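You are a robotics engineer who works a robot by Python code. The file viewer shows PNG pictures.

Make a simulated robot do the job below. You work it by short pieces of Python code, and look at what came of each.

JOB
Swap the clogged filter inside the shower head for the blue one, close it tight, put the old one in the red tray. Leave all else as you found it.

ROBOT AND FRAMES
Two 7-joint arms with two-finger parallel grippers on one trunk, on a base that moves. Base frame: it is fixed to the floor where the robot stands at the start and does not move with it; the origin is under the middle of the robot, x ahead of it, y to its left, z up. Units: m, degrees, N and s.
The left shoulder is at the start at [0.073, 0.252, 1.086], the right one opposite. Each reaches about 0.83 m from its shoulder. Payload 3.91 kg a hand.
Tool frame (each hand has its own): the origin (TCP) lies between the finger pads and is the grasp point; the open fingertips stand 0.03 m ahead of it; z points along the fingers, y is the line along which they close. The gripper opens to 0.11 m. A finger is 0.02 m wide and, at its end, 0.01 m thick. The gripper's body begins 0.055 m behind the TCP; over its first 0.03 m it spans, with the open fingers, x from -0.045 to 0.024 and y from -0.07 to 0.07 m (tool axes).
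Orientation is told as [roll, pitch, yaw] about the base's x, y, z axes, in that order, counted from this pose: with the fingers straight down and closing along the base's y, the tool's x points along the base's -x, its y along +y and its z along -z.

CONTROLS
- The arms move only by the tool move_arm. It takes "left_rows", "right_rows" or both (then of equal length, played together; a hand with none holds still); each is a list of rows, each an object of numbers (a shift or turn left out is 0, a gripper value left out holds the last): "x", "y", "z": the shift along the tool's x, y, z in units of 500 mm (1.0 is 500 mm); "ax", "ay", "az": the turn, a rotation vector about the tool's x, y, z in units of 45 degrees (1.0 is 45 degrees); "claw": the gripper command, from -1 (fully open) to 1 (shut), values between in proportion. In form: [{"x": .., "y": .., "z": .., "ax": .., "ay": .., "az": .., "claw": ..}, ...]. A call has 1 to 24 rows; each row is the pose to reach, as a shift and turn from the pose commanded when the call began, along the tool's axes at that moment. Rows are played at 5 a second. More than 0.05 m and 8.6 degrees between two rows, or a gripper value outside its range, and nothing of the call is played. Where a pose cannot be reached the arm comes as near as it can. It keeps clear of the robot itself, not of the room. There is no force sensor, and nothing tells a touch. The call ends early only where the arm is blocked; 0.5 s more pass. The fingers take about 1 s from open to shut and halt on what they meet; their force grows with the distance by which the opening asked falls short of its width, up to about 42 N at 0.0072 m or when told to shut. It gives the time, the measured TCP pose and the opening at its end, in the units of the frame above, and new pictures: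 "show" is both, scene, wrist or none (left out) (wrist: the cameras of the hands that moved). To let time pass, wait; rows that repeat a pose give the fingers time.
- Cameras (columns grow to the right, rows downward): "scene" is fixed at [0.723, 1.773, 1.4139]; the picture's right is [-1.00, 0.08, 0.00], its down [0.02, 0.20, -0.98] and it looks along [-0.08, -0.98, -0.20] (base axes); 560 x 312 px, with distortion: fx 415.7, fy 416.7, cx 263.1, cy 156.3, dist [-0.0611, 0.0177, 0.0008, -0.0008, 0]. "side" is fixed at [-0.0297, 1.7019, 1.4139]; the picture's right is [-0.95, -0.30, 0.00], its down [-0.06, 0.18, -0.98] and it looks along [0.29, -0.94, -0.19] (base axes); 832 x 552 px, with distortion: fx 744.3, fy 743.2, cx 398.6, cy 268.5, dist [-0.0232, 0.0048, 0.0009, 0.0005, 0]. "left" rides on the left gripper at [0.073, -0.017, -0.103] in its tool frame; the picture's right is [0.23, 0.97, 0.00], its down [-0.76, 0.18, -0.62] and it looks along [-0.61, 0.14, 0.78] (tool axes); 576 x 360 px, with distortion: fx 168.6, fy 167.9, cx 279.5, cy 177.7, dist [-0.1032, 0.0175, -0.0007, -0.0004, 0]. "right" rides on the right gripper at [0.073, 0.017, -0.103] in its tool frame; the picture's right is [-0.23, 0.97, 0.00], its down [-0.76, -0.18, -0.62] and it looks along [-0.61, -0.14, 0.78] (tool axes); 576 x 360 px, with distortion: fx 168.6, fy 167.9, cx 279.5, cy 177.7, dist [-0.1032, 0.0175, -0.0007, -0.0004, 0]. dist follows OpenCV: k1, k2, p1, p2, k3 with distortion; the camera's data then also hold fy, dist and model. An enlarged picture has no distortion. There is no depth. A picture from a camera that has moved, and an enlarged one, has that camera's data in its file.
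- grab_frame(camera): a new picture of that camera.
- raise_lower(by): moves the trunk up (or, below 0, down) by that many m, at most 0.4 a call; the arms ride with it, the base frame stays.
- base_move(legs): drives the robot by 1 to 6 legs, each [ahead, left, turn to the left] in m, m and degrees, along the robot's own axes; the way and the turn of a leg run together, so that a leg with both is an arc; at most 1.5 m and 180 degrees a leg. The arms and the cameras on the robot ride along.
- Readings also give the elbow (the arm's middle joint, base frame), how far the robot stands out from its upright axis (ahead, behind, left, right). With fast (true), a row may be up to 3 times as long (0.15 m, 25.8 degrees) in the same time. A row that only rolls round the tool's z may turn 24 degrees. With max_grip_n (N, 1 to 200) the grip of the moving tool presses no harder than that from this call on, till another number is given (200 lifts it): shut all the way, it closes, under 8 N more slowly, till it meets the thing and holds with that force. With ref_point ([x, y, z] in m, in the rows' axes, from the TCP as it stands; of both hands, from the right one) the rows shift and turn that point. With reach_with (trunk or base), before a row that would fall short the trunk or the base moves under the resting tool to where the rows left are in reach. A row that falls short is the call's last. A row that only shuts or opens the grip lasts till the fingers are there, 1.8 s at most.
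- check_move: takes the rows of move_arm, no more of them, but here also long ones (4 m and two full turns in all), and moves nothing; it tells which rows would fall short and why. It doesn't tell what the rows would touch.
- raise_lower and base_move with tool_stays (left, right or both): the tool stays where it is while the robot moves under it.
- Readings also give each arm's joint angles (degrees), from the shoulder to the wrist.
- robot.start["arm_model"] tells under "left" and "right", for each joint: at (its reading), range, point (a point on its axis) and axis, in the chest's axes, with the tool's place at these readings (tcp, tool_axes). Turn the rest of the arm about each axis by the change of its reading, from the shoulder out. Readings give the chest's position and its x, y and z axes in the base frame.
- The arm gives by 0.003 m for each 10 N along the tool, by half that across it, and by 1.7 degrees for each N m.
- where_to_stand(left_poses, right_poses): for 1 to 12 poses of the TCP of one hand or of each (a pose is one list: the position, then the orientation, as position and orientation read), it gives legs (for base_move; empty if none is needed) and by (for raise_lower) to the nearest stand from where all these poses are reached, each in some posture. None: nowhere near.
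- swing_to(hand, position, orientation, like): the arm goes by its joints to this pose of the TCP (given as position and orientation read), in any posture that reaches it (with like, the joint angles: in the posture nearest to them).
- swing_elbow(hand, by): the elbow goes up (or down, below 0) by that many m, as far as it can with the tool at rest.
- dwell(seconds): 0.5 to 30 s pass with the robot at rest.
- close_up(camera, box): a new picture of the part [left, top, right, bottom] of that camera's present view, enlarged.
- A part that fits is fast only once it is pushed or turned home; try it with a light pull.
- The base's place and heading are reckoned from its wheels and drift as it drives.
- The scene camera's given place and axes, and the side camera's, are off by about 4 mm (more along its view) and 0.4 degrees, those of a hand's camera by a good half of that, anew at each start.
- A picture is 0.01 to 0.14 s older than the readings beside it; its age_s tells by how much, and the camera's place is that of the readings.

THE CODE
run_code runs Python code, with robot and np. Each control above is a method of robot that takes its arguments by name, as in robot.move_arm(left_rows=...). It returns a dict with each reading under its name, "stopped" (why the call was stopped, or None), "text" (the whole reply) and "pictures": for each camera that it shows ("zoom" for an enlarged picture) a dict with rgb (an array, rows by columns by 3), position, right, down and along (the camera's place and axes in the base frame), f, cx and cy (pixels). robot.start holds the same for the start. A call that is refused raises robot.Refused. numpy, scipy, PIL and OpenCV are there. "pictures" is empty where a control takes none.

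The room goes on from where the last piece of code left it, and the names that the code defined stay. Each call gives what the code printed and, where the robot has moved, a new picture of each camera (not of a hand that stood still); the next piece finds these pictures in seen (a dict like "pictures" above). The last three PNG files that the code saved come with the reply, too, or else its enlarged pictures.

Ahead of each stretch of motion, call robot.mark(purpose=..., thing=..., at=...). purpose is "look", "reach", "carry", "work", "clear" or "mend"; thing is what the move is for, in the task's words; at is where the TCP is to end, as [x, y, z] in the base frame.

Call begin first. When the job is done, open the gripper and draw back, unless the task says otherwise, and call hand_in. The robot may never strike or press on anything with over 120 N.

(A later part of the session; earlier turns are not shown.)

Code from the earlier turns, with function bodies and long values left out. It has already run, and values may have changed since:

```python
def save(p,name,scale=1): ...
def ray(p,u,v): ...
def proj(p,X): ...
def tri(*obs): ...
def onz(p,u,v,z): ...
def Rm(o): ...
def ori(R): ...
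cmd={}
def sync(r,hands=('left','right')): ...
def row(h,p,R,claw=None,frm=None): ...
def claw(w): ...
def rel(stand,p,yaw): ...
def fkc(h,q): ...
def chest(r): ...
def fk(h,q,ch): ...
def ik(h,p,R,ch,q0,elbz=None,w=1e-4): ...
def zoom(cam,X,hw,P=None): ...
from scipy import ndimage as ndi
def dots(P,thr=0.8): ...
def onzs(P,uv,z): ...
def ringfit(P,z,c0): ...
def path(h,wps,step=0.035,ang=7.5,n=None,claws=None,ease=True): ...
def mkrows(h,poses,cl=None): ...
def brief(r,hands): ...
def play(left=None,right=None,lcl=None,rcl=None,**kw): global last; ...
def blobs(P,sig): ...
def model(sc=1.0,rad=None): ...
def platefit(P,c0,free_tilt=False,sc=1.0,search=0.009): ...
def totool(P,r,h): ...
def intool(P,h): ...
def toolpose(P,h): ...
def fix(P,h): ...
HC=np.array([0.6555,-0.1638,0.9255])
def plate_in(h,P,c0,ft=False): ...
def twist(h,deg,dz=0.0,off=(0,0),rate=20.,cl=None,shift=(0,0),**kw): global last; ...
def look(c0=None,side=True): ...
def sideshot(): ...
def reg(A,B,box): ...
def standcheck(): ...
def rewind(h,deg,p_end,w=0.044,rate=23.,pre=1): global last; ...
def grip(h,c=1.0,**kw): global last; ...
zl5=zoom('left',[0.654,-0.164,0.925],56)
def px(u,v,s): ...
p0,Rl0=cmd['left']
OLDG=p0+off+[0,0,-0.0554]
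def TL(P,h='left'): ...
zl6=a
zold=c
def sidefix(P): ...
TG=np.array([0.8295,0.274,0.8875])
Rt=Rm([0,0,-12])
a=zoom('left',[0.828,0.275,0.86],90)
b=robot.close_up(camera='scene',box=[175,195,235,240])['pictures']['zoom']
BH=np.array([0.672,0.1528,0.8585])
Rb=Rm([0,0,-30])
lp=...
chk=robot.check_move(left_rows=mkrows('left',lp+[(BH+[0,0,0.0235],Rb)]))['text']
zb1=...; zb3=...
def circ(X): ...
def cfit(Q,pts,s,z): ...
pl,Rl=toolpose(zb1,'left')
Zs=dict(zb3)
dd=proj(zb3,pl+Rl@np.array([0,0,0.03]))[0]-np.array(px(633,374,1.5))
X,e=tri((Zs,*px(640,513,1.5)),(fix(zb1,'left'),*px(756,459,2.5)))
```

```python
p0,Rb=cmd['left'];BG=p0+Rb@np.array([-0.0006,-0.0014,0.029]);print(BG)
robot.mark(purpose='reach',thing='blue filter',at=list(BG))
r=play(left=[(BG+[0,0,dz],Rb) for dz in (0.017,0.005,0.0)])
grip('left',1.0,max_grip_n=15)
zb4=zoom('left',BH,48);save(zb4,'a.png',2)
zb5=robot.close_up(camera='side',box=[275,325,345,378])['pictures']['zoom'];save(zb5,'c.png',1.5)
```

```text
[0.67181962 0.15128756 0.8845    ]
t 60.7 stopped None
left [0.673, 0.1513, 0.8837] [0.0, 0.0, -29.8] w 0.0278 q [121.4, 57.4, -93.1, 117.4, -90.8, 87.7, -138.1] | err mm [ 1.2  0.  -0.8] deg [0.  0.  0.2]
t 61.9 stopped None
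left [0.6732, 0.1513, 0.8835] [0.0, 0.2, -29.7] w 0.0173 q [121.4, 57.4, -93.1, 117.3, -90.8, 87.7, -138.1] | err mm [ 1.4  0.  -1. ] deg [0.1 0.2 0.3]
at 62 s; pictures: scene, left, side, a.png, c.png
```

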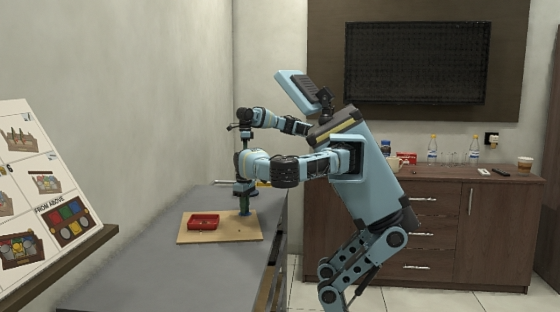

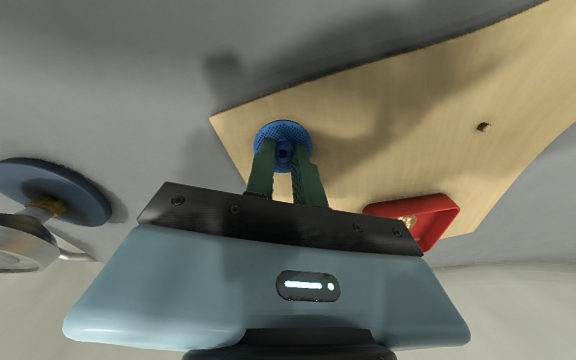

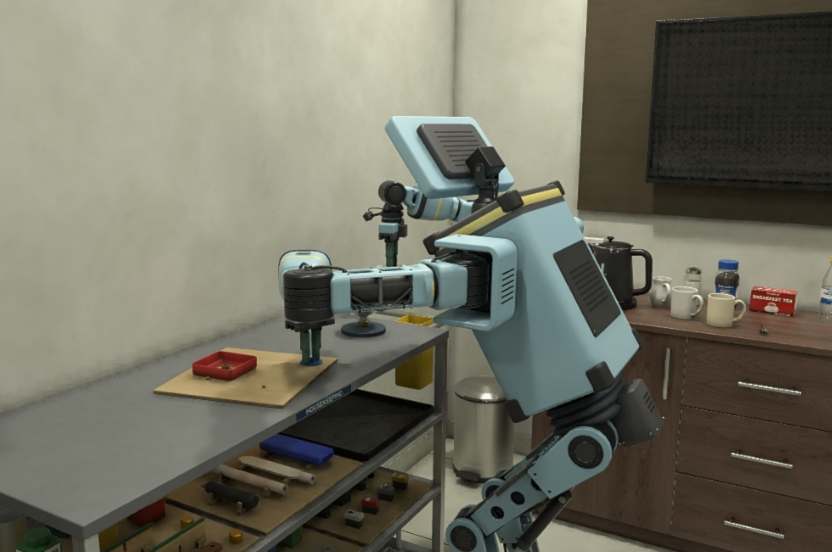

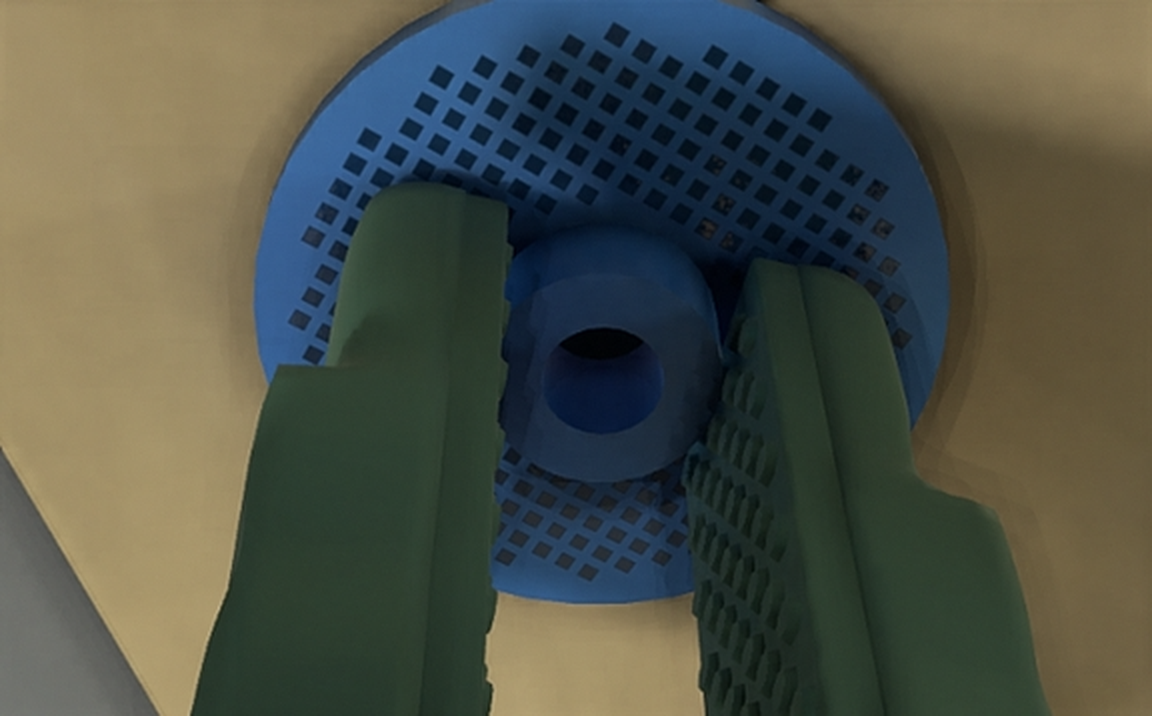

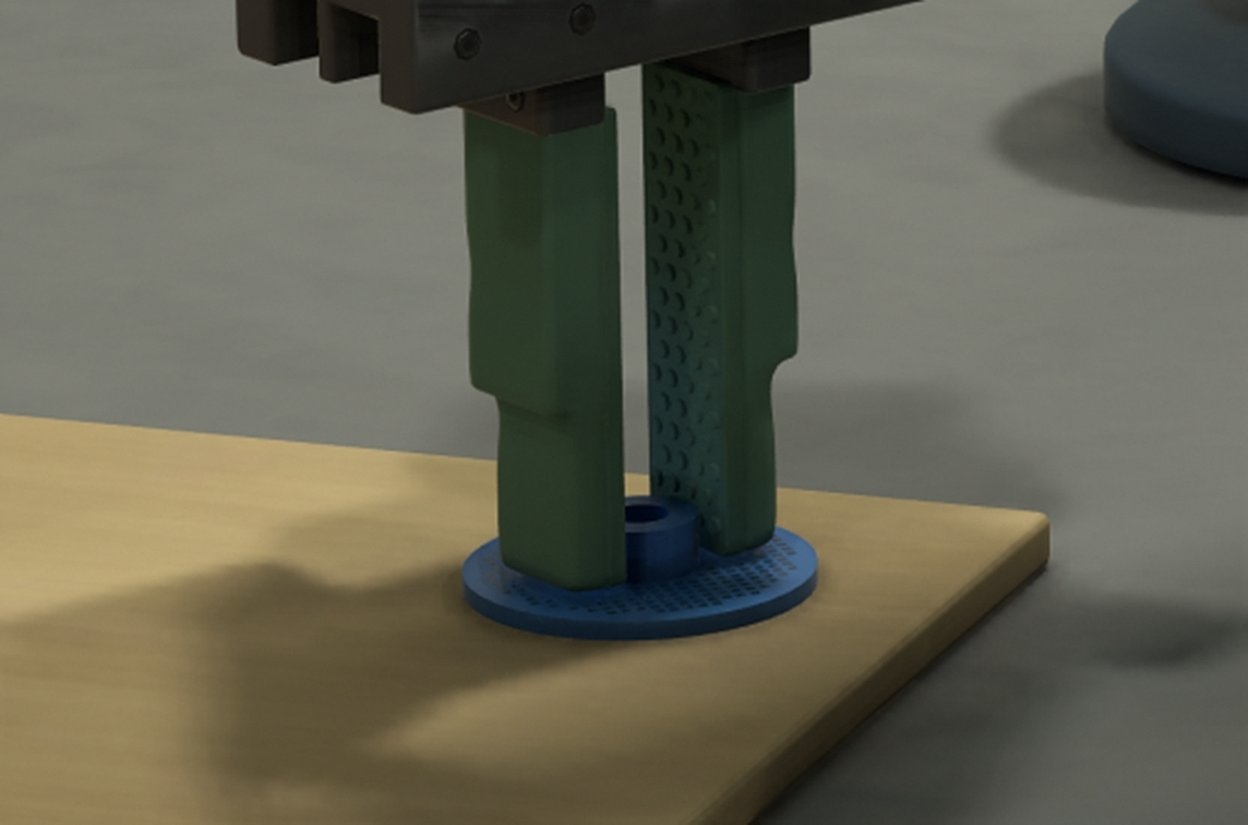

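```python
print('hole',cfit(TL(zb4),[(544,381),(664,381),(604,327),(604,434)],2,0.0235))
hv=OLDG+[0,0,0.036]
lp=[(BG+[0,0,0.005],Rb),(BG+[0,0,0.02],Rb)]
keep=cmd['left'];cmd['left']=lp[-1]
lp+=path('left',[(BG+[0,-0.012,0.055],Rm([0,0,-31])),((0.667,0.06,0.99),Rm([0,0,-35])),((0.658,-0.10,1.0),Rm([0,0,-43])),(OLDG+[0,0.008,0.05],Rl0),(hv,Rl0)],step=0.038)
cmd['left']=keep
lp.insert(-1,(OLDG+[0,0,0.042],Rl0))
print([p.round(3).tolist() for p,_ in lp])
chk=robot.check_move(left_rows=mkrows('left',lp))['text'];print(len(lp),chk)
if 'every row' in chk:
    robot.mark(purpose='carry',thing='blue filter to the shower head',at=list(hv))
    r=play(left=lp)
    zi1=zoom('left',hv-[0,0,0.035],56);save(zi1,'a.png',2)
    zi2=zoom('right',[0.6555,-0.164,0.94],48);save(zi2,'b.png',2)
    zi3=robot.close_up(camera='side',box=[335,280,395,320])['pictures']['zoom'];save(zi3,'c.png',1.5)
    zi4=robot.close_up(camera='scene',box=[225,162,267,190])['pictures']['zoom']
```

```text
hole (array([0.0003, 0.    ]), np.float64(0.0091))
[[0.672, 0.151, 0.89], [0.672, 0.151, 0.905], [0.672, 0.145, 0.922], [0.671, 0.126, 0.948], [0.669, 0.097, 0.966], [0.668, 0.068, 0.985], [0.666, 0.036, 0.991], [0.664, 0.002, 0.994], [0.662, -0.032, 0.996], [0.66, -0.066, 0.998], [0.658, -0.1, 1.0], [0.656, -0.134, 0.997], [0.655, -0.157, 0.991], [0.655, -0.163, 0.987], [0.655, -0.163, 0.981]]
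15 every row is in reach
t 65.4 stopped None
left [0.6563, -0.165, 0.9799] [-0.1, -0.1, -45.1] w 0.0173 q [129.7, 3.8, -88.2, 79.6, -81.4, 93.9, -137.2] | err mm [ 0.9 -2.  -0.7] deg [-0.1  0.  -0.1]
at 65 s; pictures: scene, left, side, a.png, b.png, c.png
```

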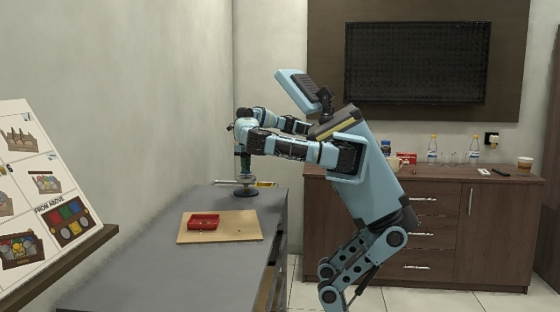

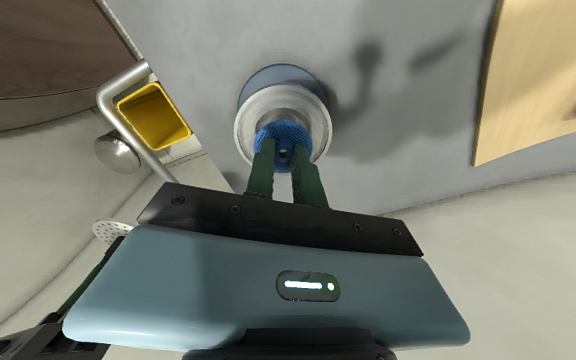

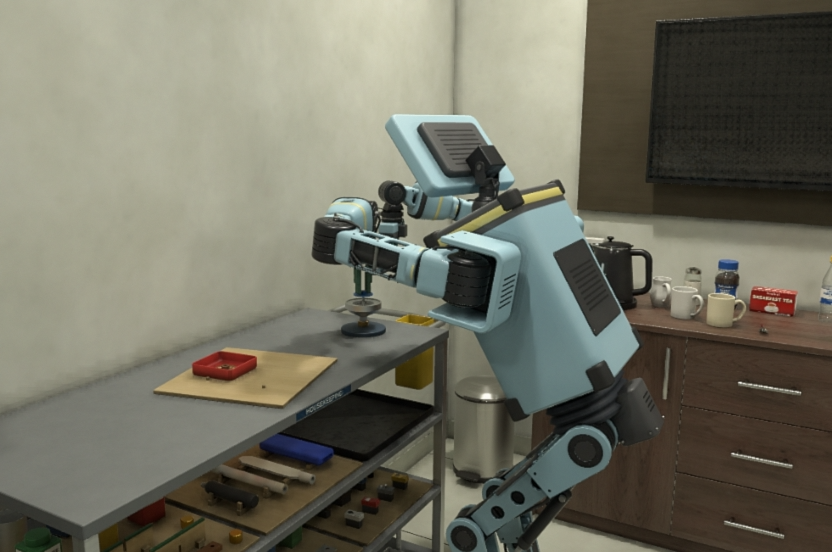

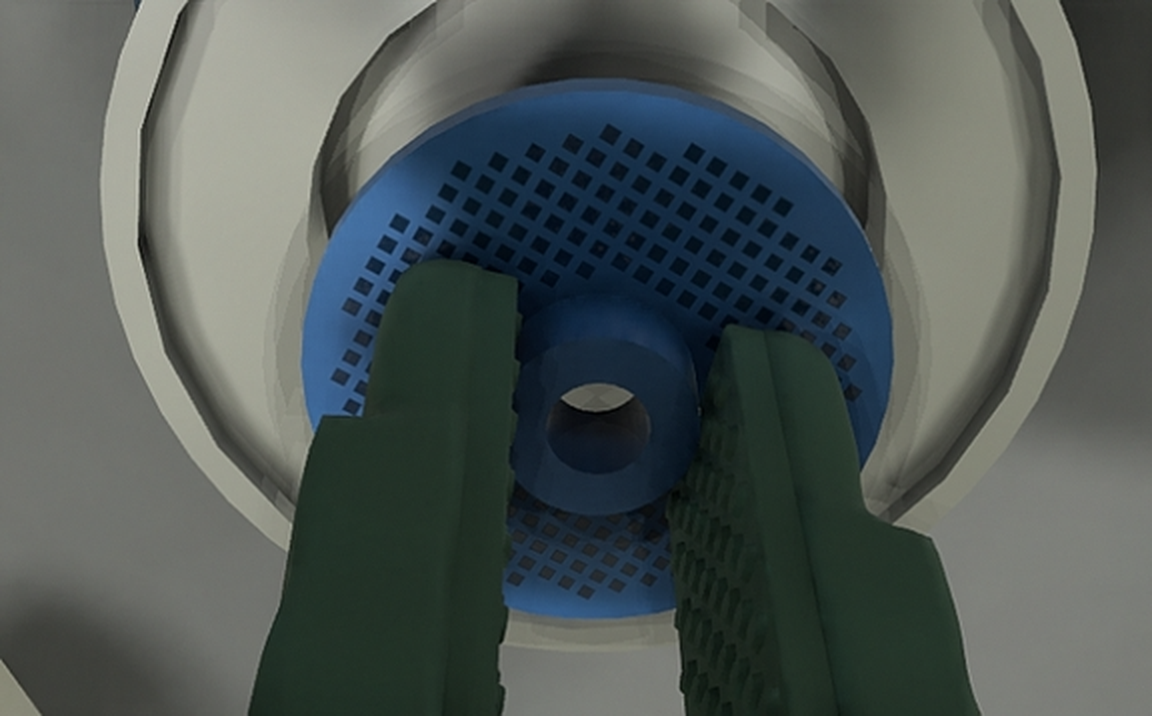

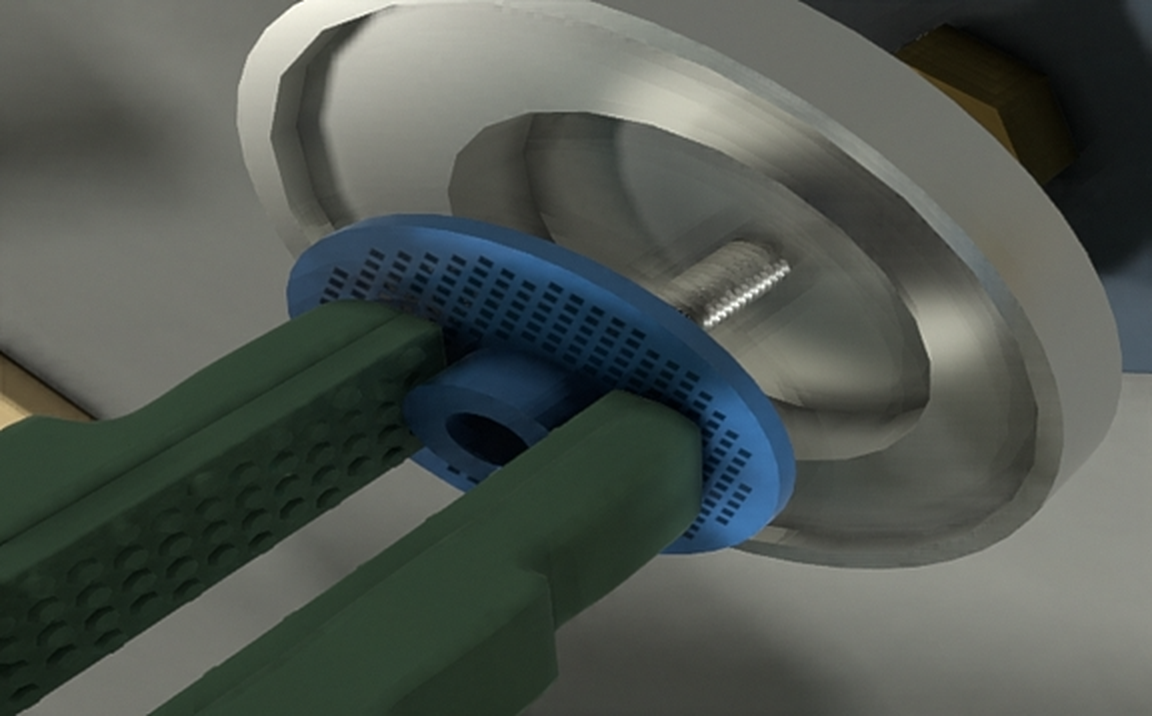

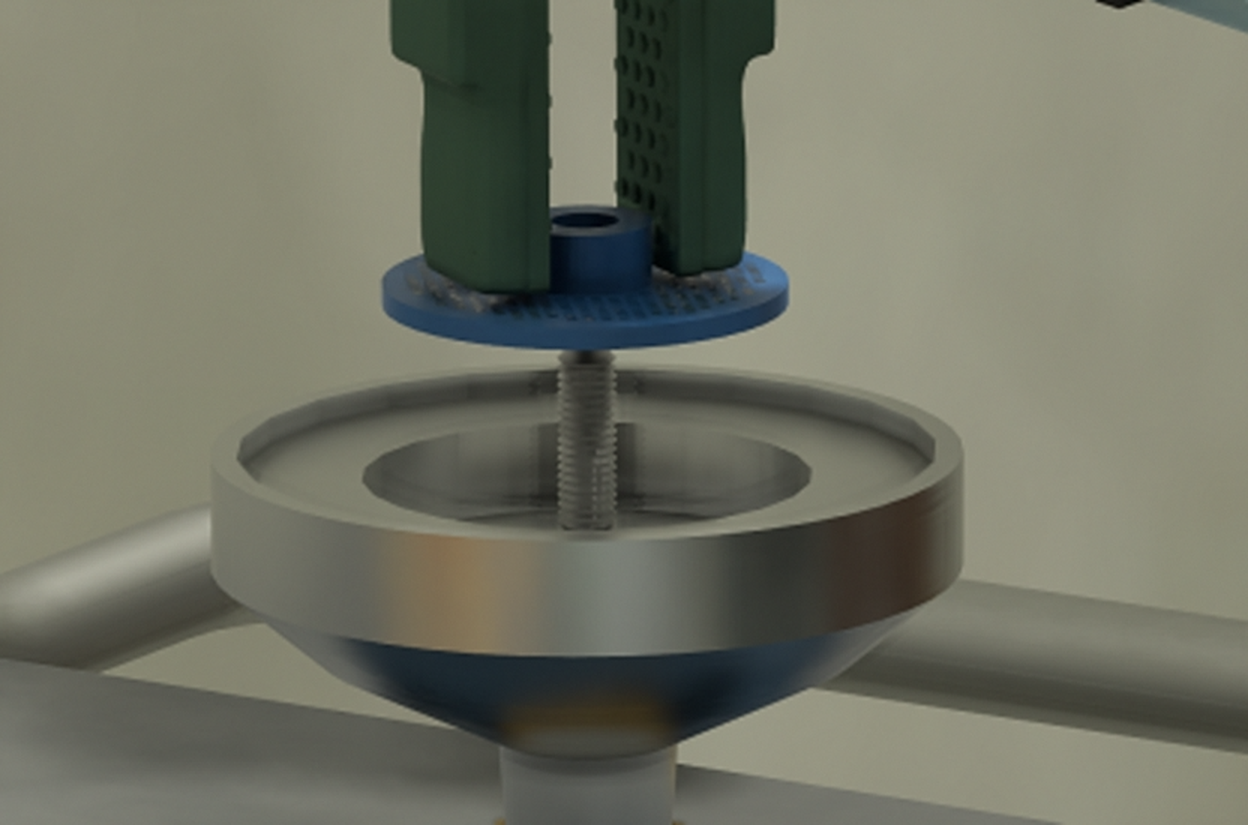

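```python
def edgefit(Q,c0,rad,z,ang=(0,360),span=0.0015,n=120):
    g=ndi.gaussian_filter(Q['rgb'].astype(float),(0.7,0.7,0));pts=[]
    for t in np.radians(np.linspace(*ang,n)):
        rr=rad+np.linspace(-span,span,41);X=np.c_[c0[0]+rr*np.cos(t),c0[1]+rr*np.sin(t),np.full(41,z)];uv=proj(Q,X)
        if uv.min()<2 or uv[:,0].max()>g.shape[1]-3 or uv[:,1].max()>g.shape[0]-3: continue
        v=np.stack([ndi.map_coordinates(g[...,k],[uv[:,1],uv[:,0]],order=1) for k in range(3)],1);gr=np.linalg.norm(np.gradient(v,axis=0),axis=1);i=gr.argmax()
        if 2<i<38 and gr[i]>1.0: pts.append(X[i,:2])
    pts=np.array(pts);best=None;rng=np.random.default_rng(0)
    for _ in range(300):
        c,rr=circ(pts[rng.choice(len(pts),3,replace=False)]);ok=np.abs(np.linalg.norm(pts-c,axis=1)-rr)<0.00015
        if abs(rr-rad)<span and (best is None or ok.sum()>best.sum()): best=ok
    c,rr=circ(pts[best]);return c.round(4),round(2*rr,4),int(best.sum())
Qi=TL(zi1)
for z in (0.054,0.055,0.056): print(z,'rim',edgefit(Qi,(0,0),0.05,z))
print('disc',edgefit(Qi,(0,0),0.027,0.0315,span=0.001),'hole',cfit(Qi,[(547,428),(650,428),(598,383),(598,474)],2,0.0235))
print('ref, old filter gripped: rim',edgefit(TL(zl6),(0,0),0.05,0.019),'hover',edgefit(TL(zl5),(0,0.0015),0.05,0.0747))
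```

```text
0.054 rim (array([0.0015, 0.    ]), np.float64(0.1), 48)
0.055 rim (array([0.001 , 0.0002]), np.float64(0.1006), 52)
0.056 rim (array([0.0006, 0.0003]), np.float64(0.1013), 52)
disc (array([ 0.0004, -0.0001]), np.float64(0.0541), 68) hole (array([ 0.0003, -0.    ]), np.float64(0.0092))
ref, old filter gripped: rim (array([ 0.0003, -0.0001]), np.float64(0.1004), 27) hover (array([-0.0001,  0.0015]), np.float64(0.1004), 54)
at 65 s; pictures: none, as the robot has not moved
```

```python
p0,_=cmd['left'];p1=p0+Rl0@np.array([0.0006,0.0001,0]);SEAT=p1-[0,0,0.0357]
robot.mark(purpose='carry',thing='blue filter onto the stud',at=list(SEAT))
r=play(left=[(p1-[0,0,dz],Rl0) for dz in (0.001,0.004,0.007,0.011,0.015)])
a=zoom('left',p1-[0,0,0.04],56);save(a,'a.png',1.5)
c=robot.close_up(camera='side',box=[335,280,395,320])['pictures']['zoom'];save(c,'c.png',1.2)
```

```text
t 66.8 stopped None
left [0.6546, -0.1639, 0.9653] [0.0, -0.1, -45.1] w 0.0173 q [128.4, 4.2, -89.0, 80.6, -82.6, 92.7, -136.7] | err mm [-0.5 -1.4 -0.3] deg [-0.1 -0.1 -0.1]
at 67 s; pictures: scene, left, side, a.png, c.png
```

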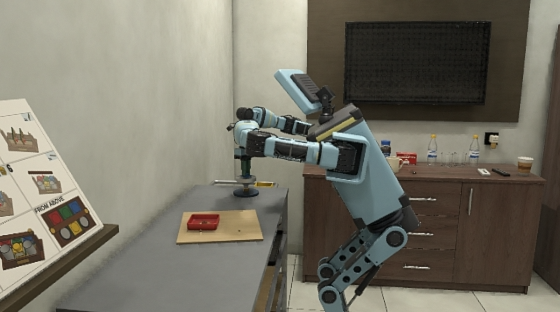

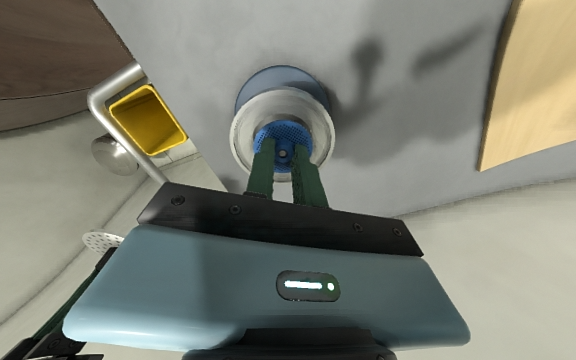

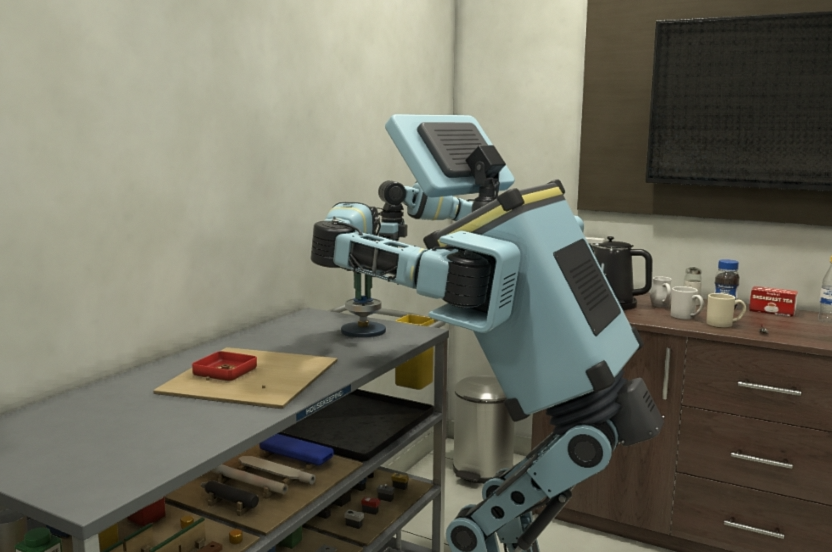

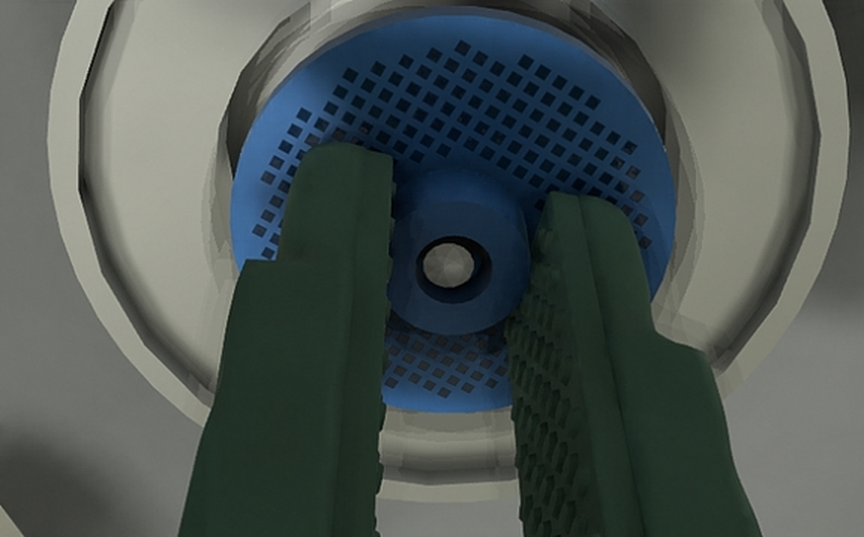

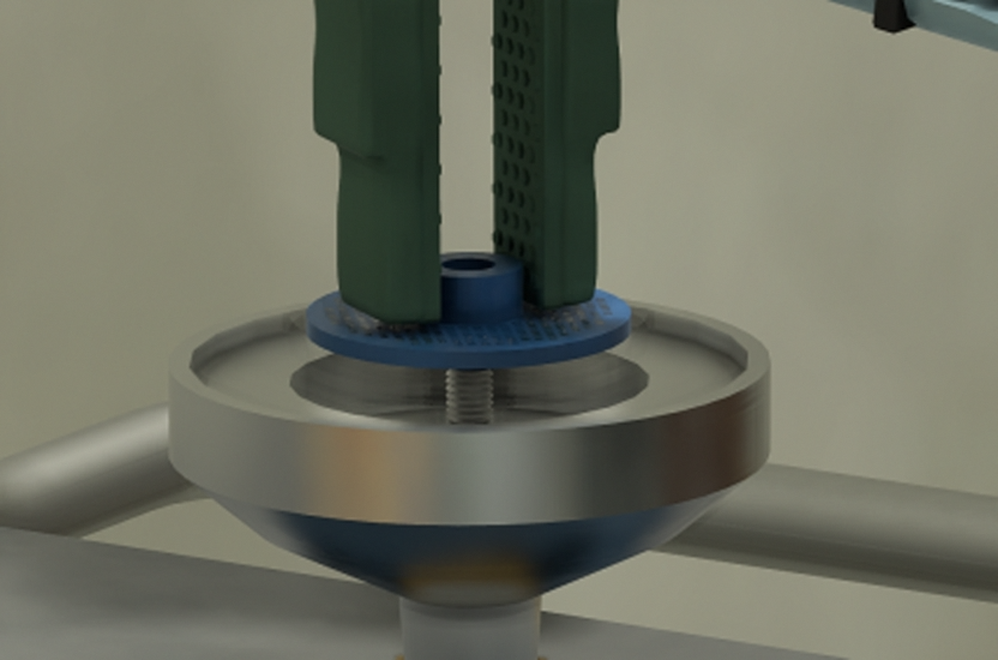

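```python
p1=cmd['left'][0]+Rl0@np.array([0,-0.0004,0]);SEAT=np.array([p1[0],p1[1],SEAT[2]-0.0008])
robot.mark(purpose='work',thing='blue filter (press into its seat)',at=list(SEAT))
r=play(left=[(SEAT+[0,0,dz],Rl0) for dz in (0.016,0.009,0.004,0.001,0.0)])
a=zoom('left',[0.6555,-0.164,0.92],56);save(a,'a.png',1.5)
b=zoom('right',[0.6555,-0.164,0.925],48);save(b,'b.png',1.5)
c=robot.close_up(camera='side',box=[335,285,395,325])['pictures']['zoom'];save(c,'c.png',1.5)
for z in (0.018,0.019,0.020): print(z,edgefit(TL(a),(0,0),0.05,z))
print('disc',edgefit(TL(a),(0,0),0.027,0.0315,span=0.001))
```

```text
t 68.1 stopped None
left [0.655, -0.1633, 0.9452] [0.0, -0.2, -45.1] w 0.0173 q [126.6, 4.3, -90.2, 81.3, -84.1, 91.1, -136.3] | err mm [ 0.2 -0.5  1.1] deg [-0.1 -0.1 -0.1]
0.018 (array([ 0.0008, -0.0002]), np.float64(0.0994), 29)
0.019 (array([ 0.0002, -0.0001]), np.float64(0.1001), 29)
0.02 (array([-0.0004,  0.0001]), np.float64(0.1009), 32)
disc (array([ 0.0004, -0.0001]), np.float64(0.0542), 43)
at 68 s; pictures: scene, left, side, a.png, b.png, c.png
```

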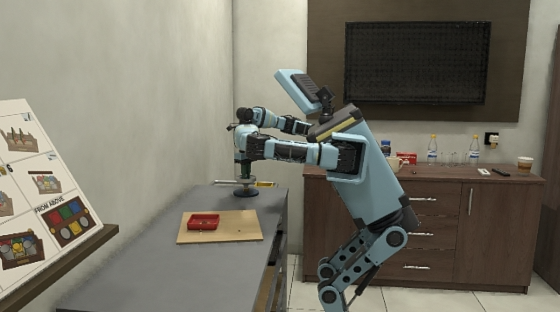

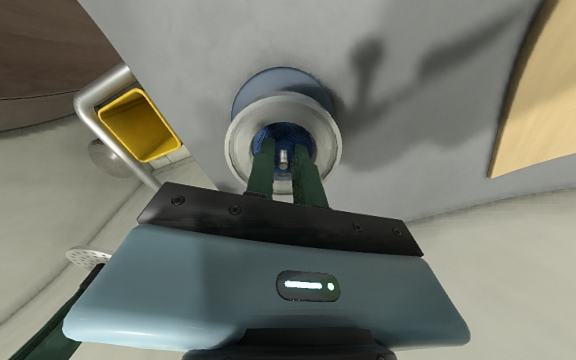

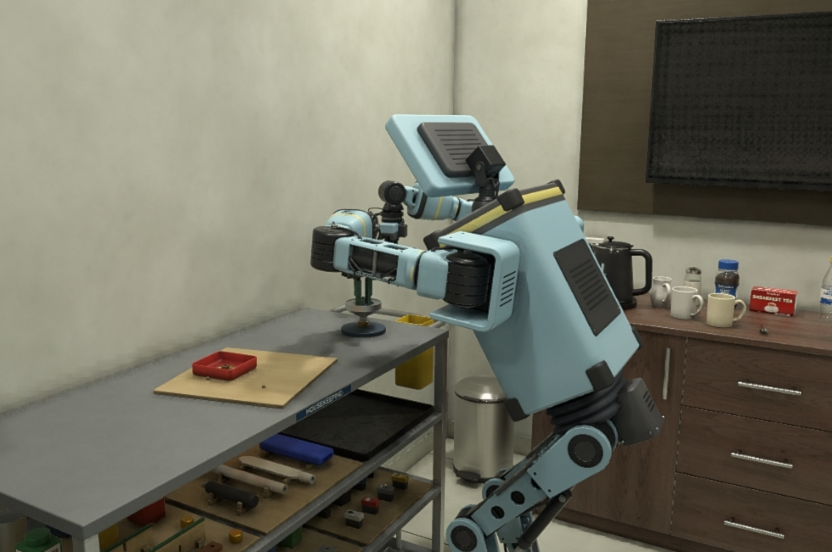

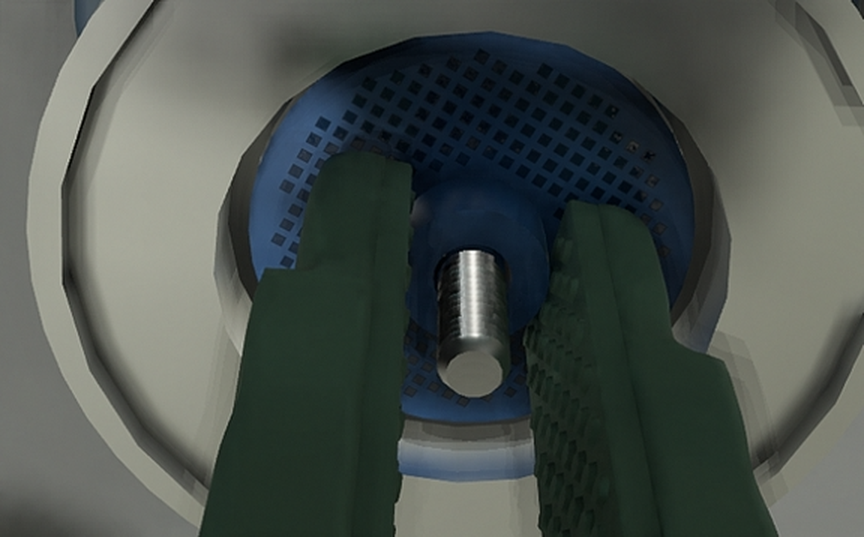

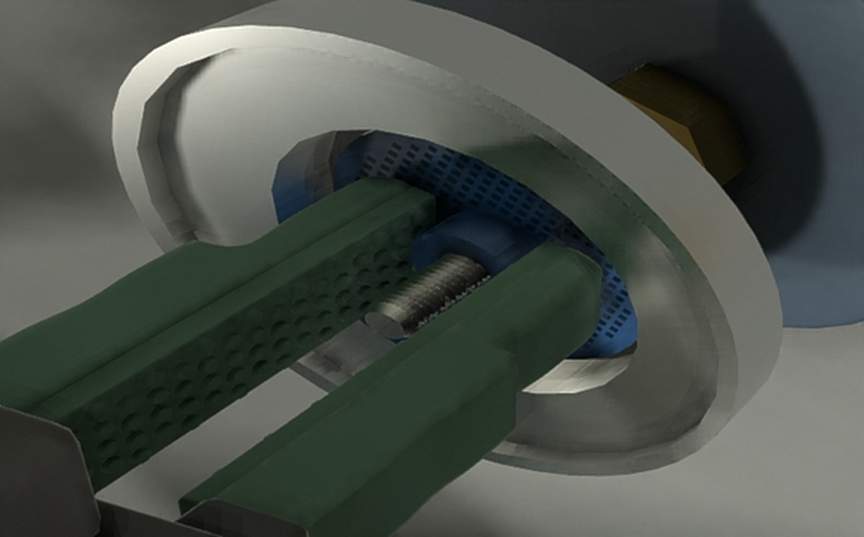

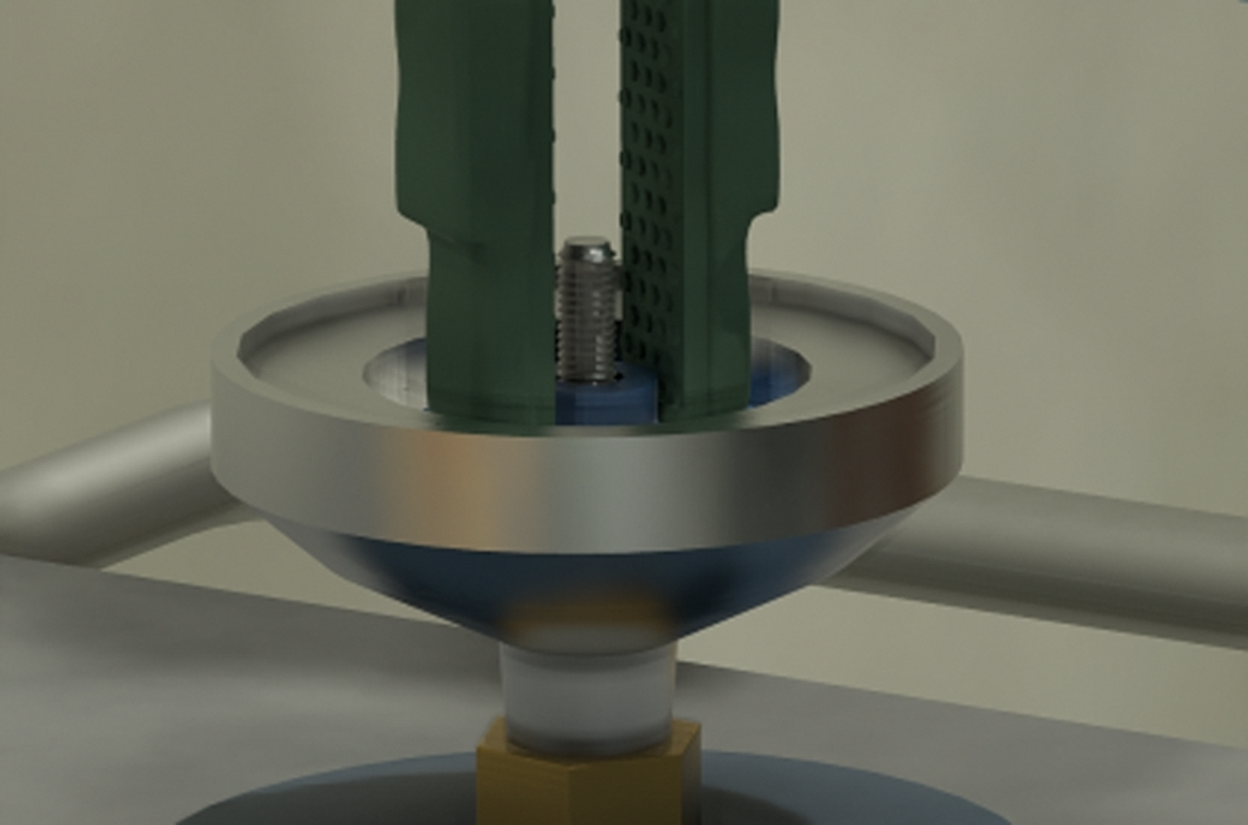

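```python
robot.mark(purpose='clear',thing='blue filter',at=list(SEAT+[0,0,0.055]))
grip('left',claw(0.026))
r=play(left=[(SEAT+[0,0,dz],Rl0) for dz in (0.006,0.02,0.04,0.055)])
a=zoom('left',[0.6555,-0.164,0.92],56);save(a,'a.png',1.5)
b=zoom('right',[0.6555,-0.164,0.925],48);save(b,'b.png',1.5)
c=robot.close_up(camera='side',box=[335,285,395,325])['pictures']['zoom'];save(c,'c.png',1.5)
```

```text
t 68.7 stopped None
left [0.6551, -0.1633, 0.9426] [0.0, -0.1, -45.1] w 0.0264 q [126.5, 4.3, -90.2, 81.3, -84.2, 91.0, -136.3] | err mm [ 0.3 -0.5 -1.5] deg [-0.1 -0.1 -0.1]
t 69.9 stopped None
left [0.6559, -0.1648, 0.9994] [-0.1, -0.2, -45.1] w 0.0264 q [132.6, 3.8, -87.7, 78.9, -79.0, 95.1, -137.5] | err mm [ 1.1 -2.   0.3] deg [-0.2 -0.1 -0.1]
at 70 s; pictures: scene, left, side, a.png, b.png, c.png
```

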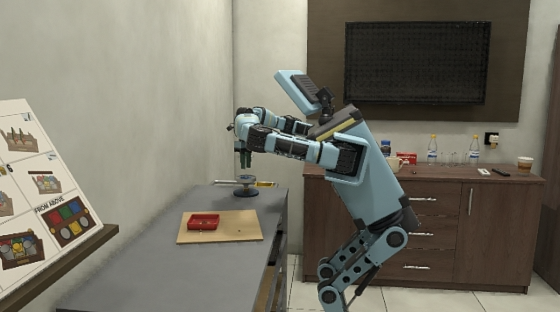

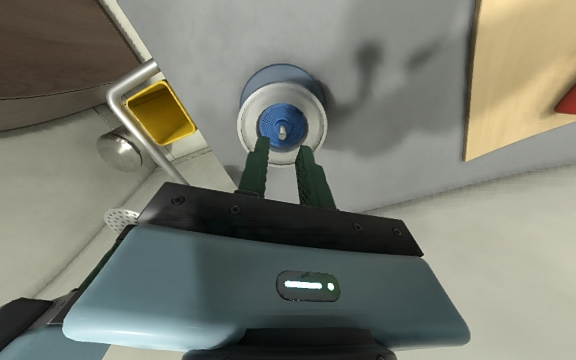

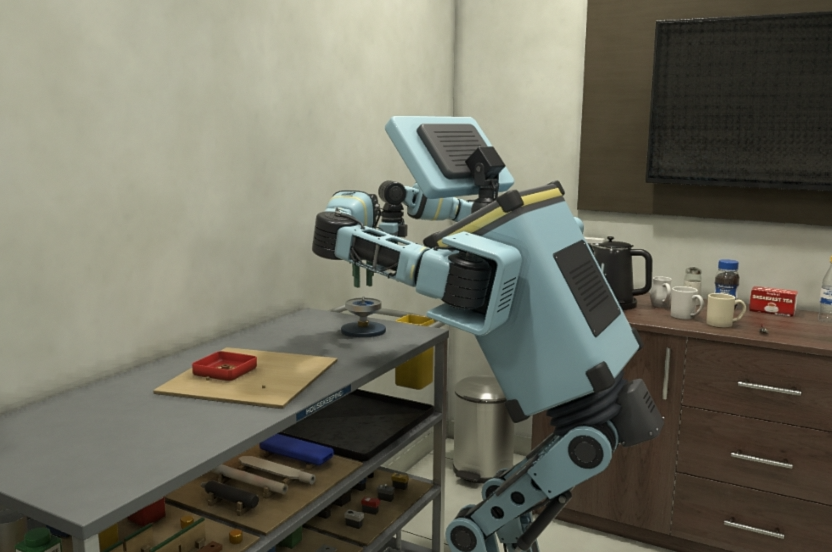

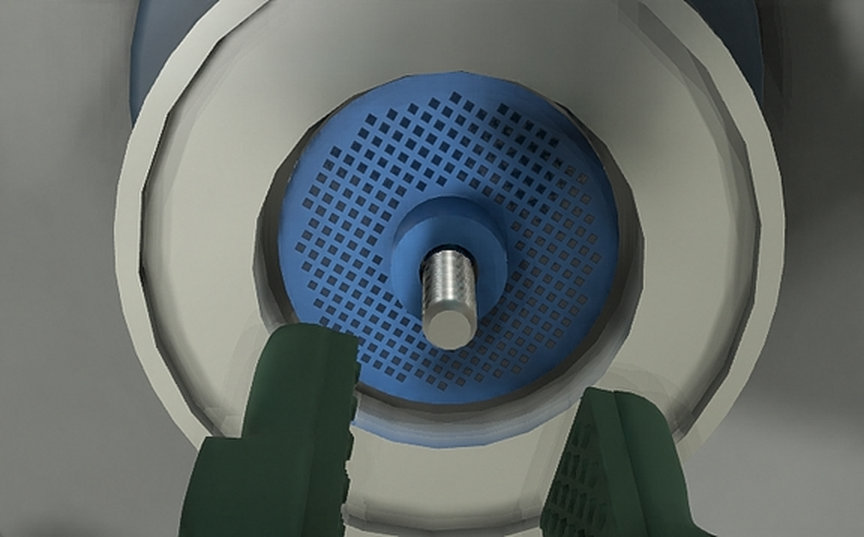

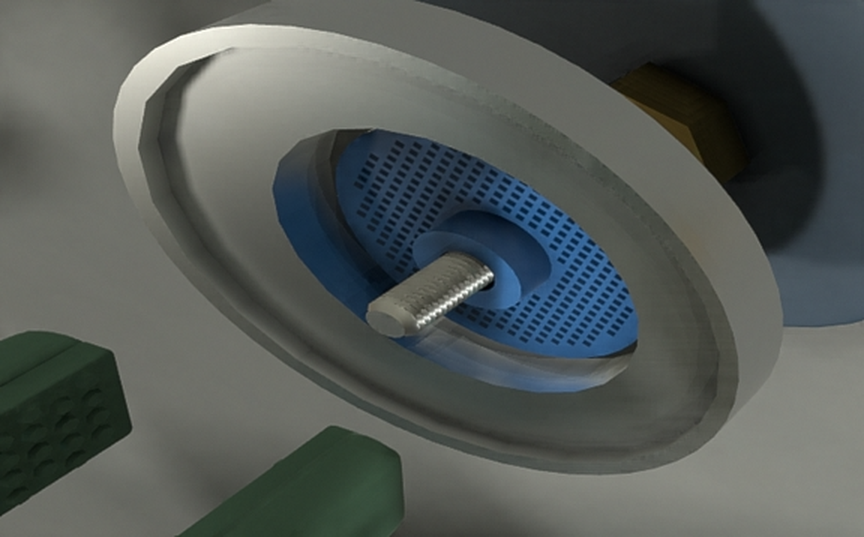

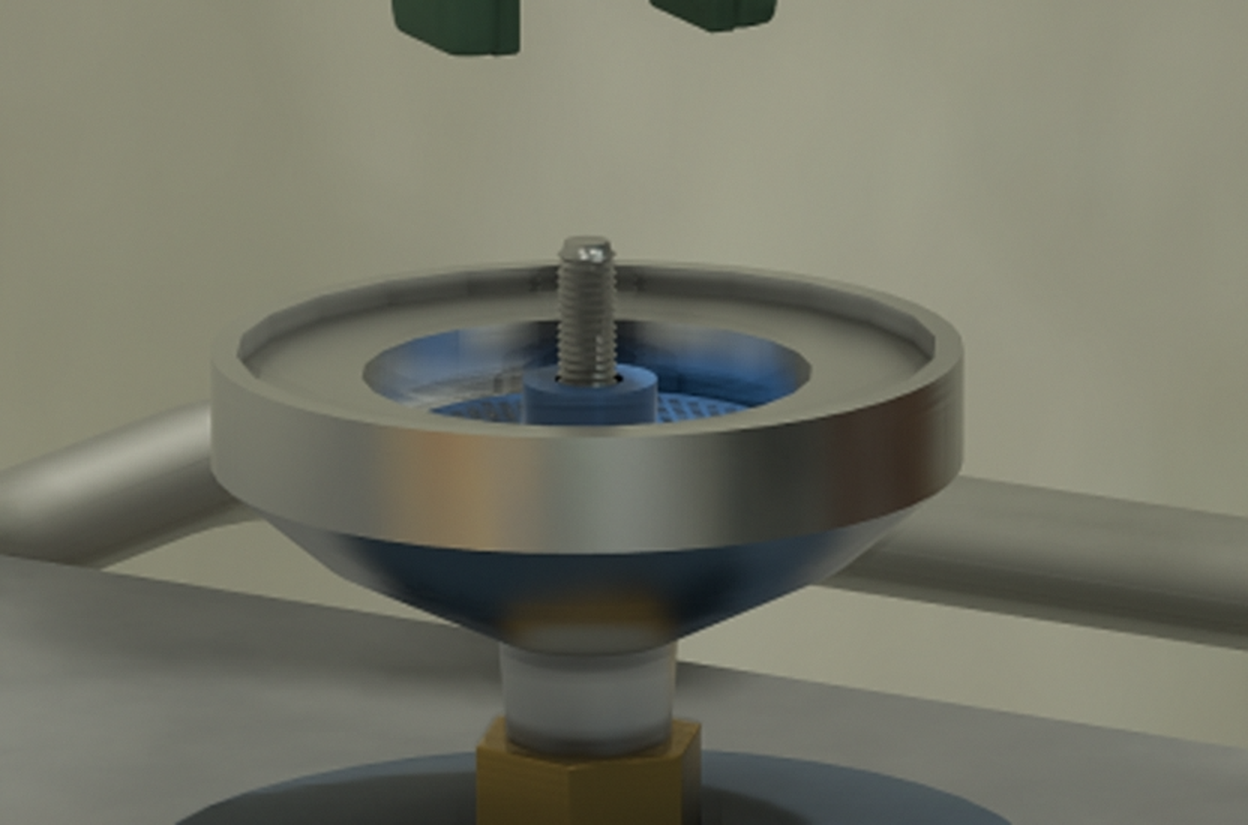

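```python
n=12
CH=np.array([0.6554,-0.1642,0.983]);Rs=Rm([0,0,226])
lp2=path('left',[((0.645,-0.09,1.035),Rm([0,0,-36])),((0.62,0.10,1.06),Rm([0,0,-12]))],n=n-2);lp2+=[lp2[-1]]*2
rp2=path('right',[(CH+[0,-0.02,0.014],Rm([0,0,223])),(CH,Rs)],n=n-1);rp2=[cmd['right']]+rp2
print([round(float(np.linalg.norm((a[0]-b[0])[:2])),3) for a,b in zip(lp2,rp2)],[p.round(3).tolist() for p,_ in rp2[-4:]])
chk=robot.check_move(left_rows=mkrows('left',lp2),right_rows=mkrows('right',rp2))['text'];print(chk)
if 'every row' in chk:
    robot.mark(purpose='carry',thing='shower head face plate',at=list(CH))
    r=play(left=lp2,right=rp2)
    zj1=zoom('right',CH-[0,0,0.04],90);save(zj1,'a.png',1.5)
    zj2=zoom('left',HC+[0,0,0.01],56);save(zj2,'b.png',1.5)
    zj3=robot.close_up(camera='side',box=[335,280,395,320])['pictures']['zoom'];save(zj3,'c.png',1.5)
    plate_in('right',zj1,CH-[0,0,0.0343],True);plate_in('left',zj2,CH-[0,0,0.0343],True)
```

```text
[0.253, 0.267, 0.271, 0.277, 0.284, 0.291, 0.297, 0.304, 0.303, 0.289, 0.274, 0.267] [[0.655, -0.212, 0.999], [0.655, -0.187, 0.997], [0.655, -0.171, 0.988], [0.655, -0.164, 0.983]]
every row is in reach
t 72.8 stopped None
left [0.6213, 0.0993, 1.0596] [-0.2, -0.2, -12.2] w 0.0264 q [140.1, 48.7, -83.5, 118.0, -68.3, 101.8, -108.0] | err mm [ 1.3 -0.7 -0.4] deg [-0.2 -0.2 -0.2]
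right [0.655, -0.1635, 0.9816] [0.1, 0.1, -134.1] w 0.0288 q [124.0, 18.4, -80.1, 93.0, 93.8, -100.8, -162.5] | err mm [-0.4  0.7 -1.4] deg [ 0.  -0.1 -0.1]
right plate [ 0.6548 -0.1636  0.9478 48.2722  0.1048 -0.4692] 31 0.27 in tool [-0.0001 -0.0001  0.0339] tcp [ 0.6549 -0.1635  0.9818]
left plate [ 0.6531 -0.1643  0.9484 48.1812 -0.111   0.0446] 40 0.17 in tool [-0.0867 -0.2515  0.112 ] tcp [0.6211 0.1006 1.0584]
at 73 s; pictures: scene, right, left, side, a.png, b.png, c.png
```

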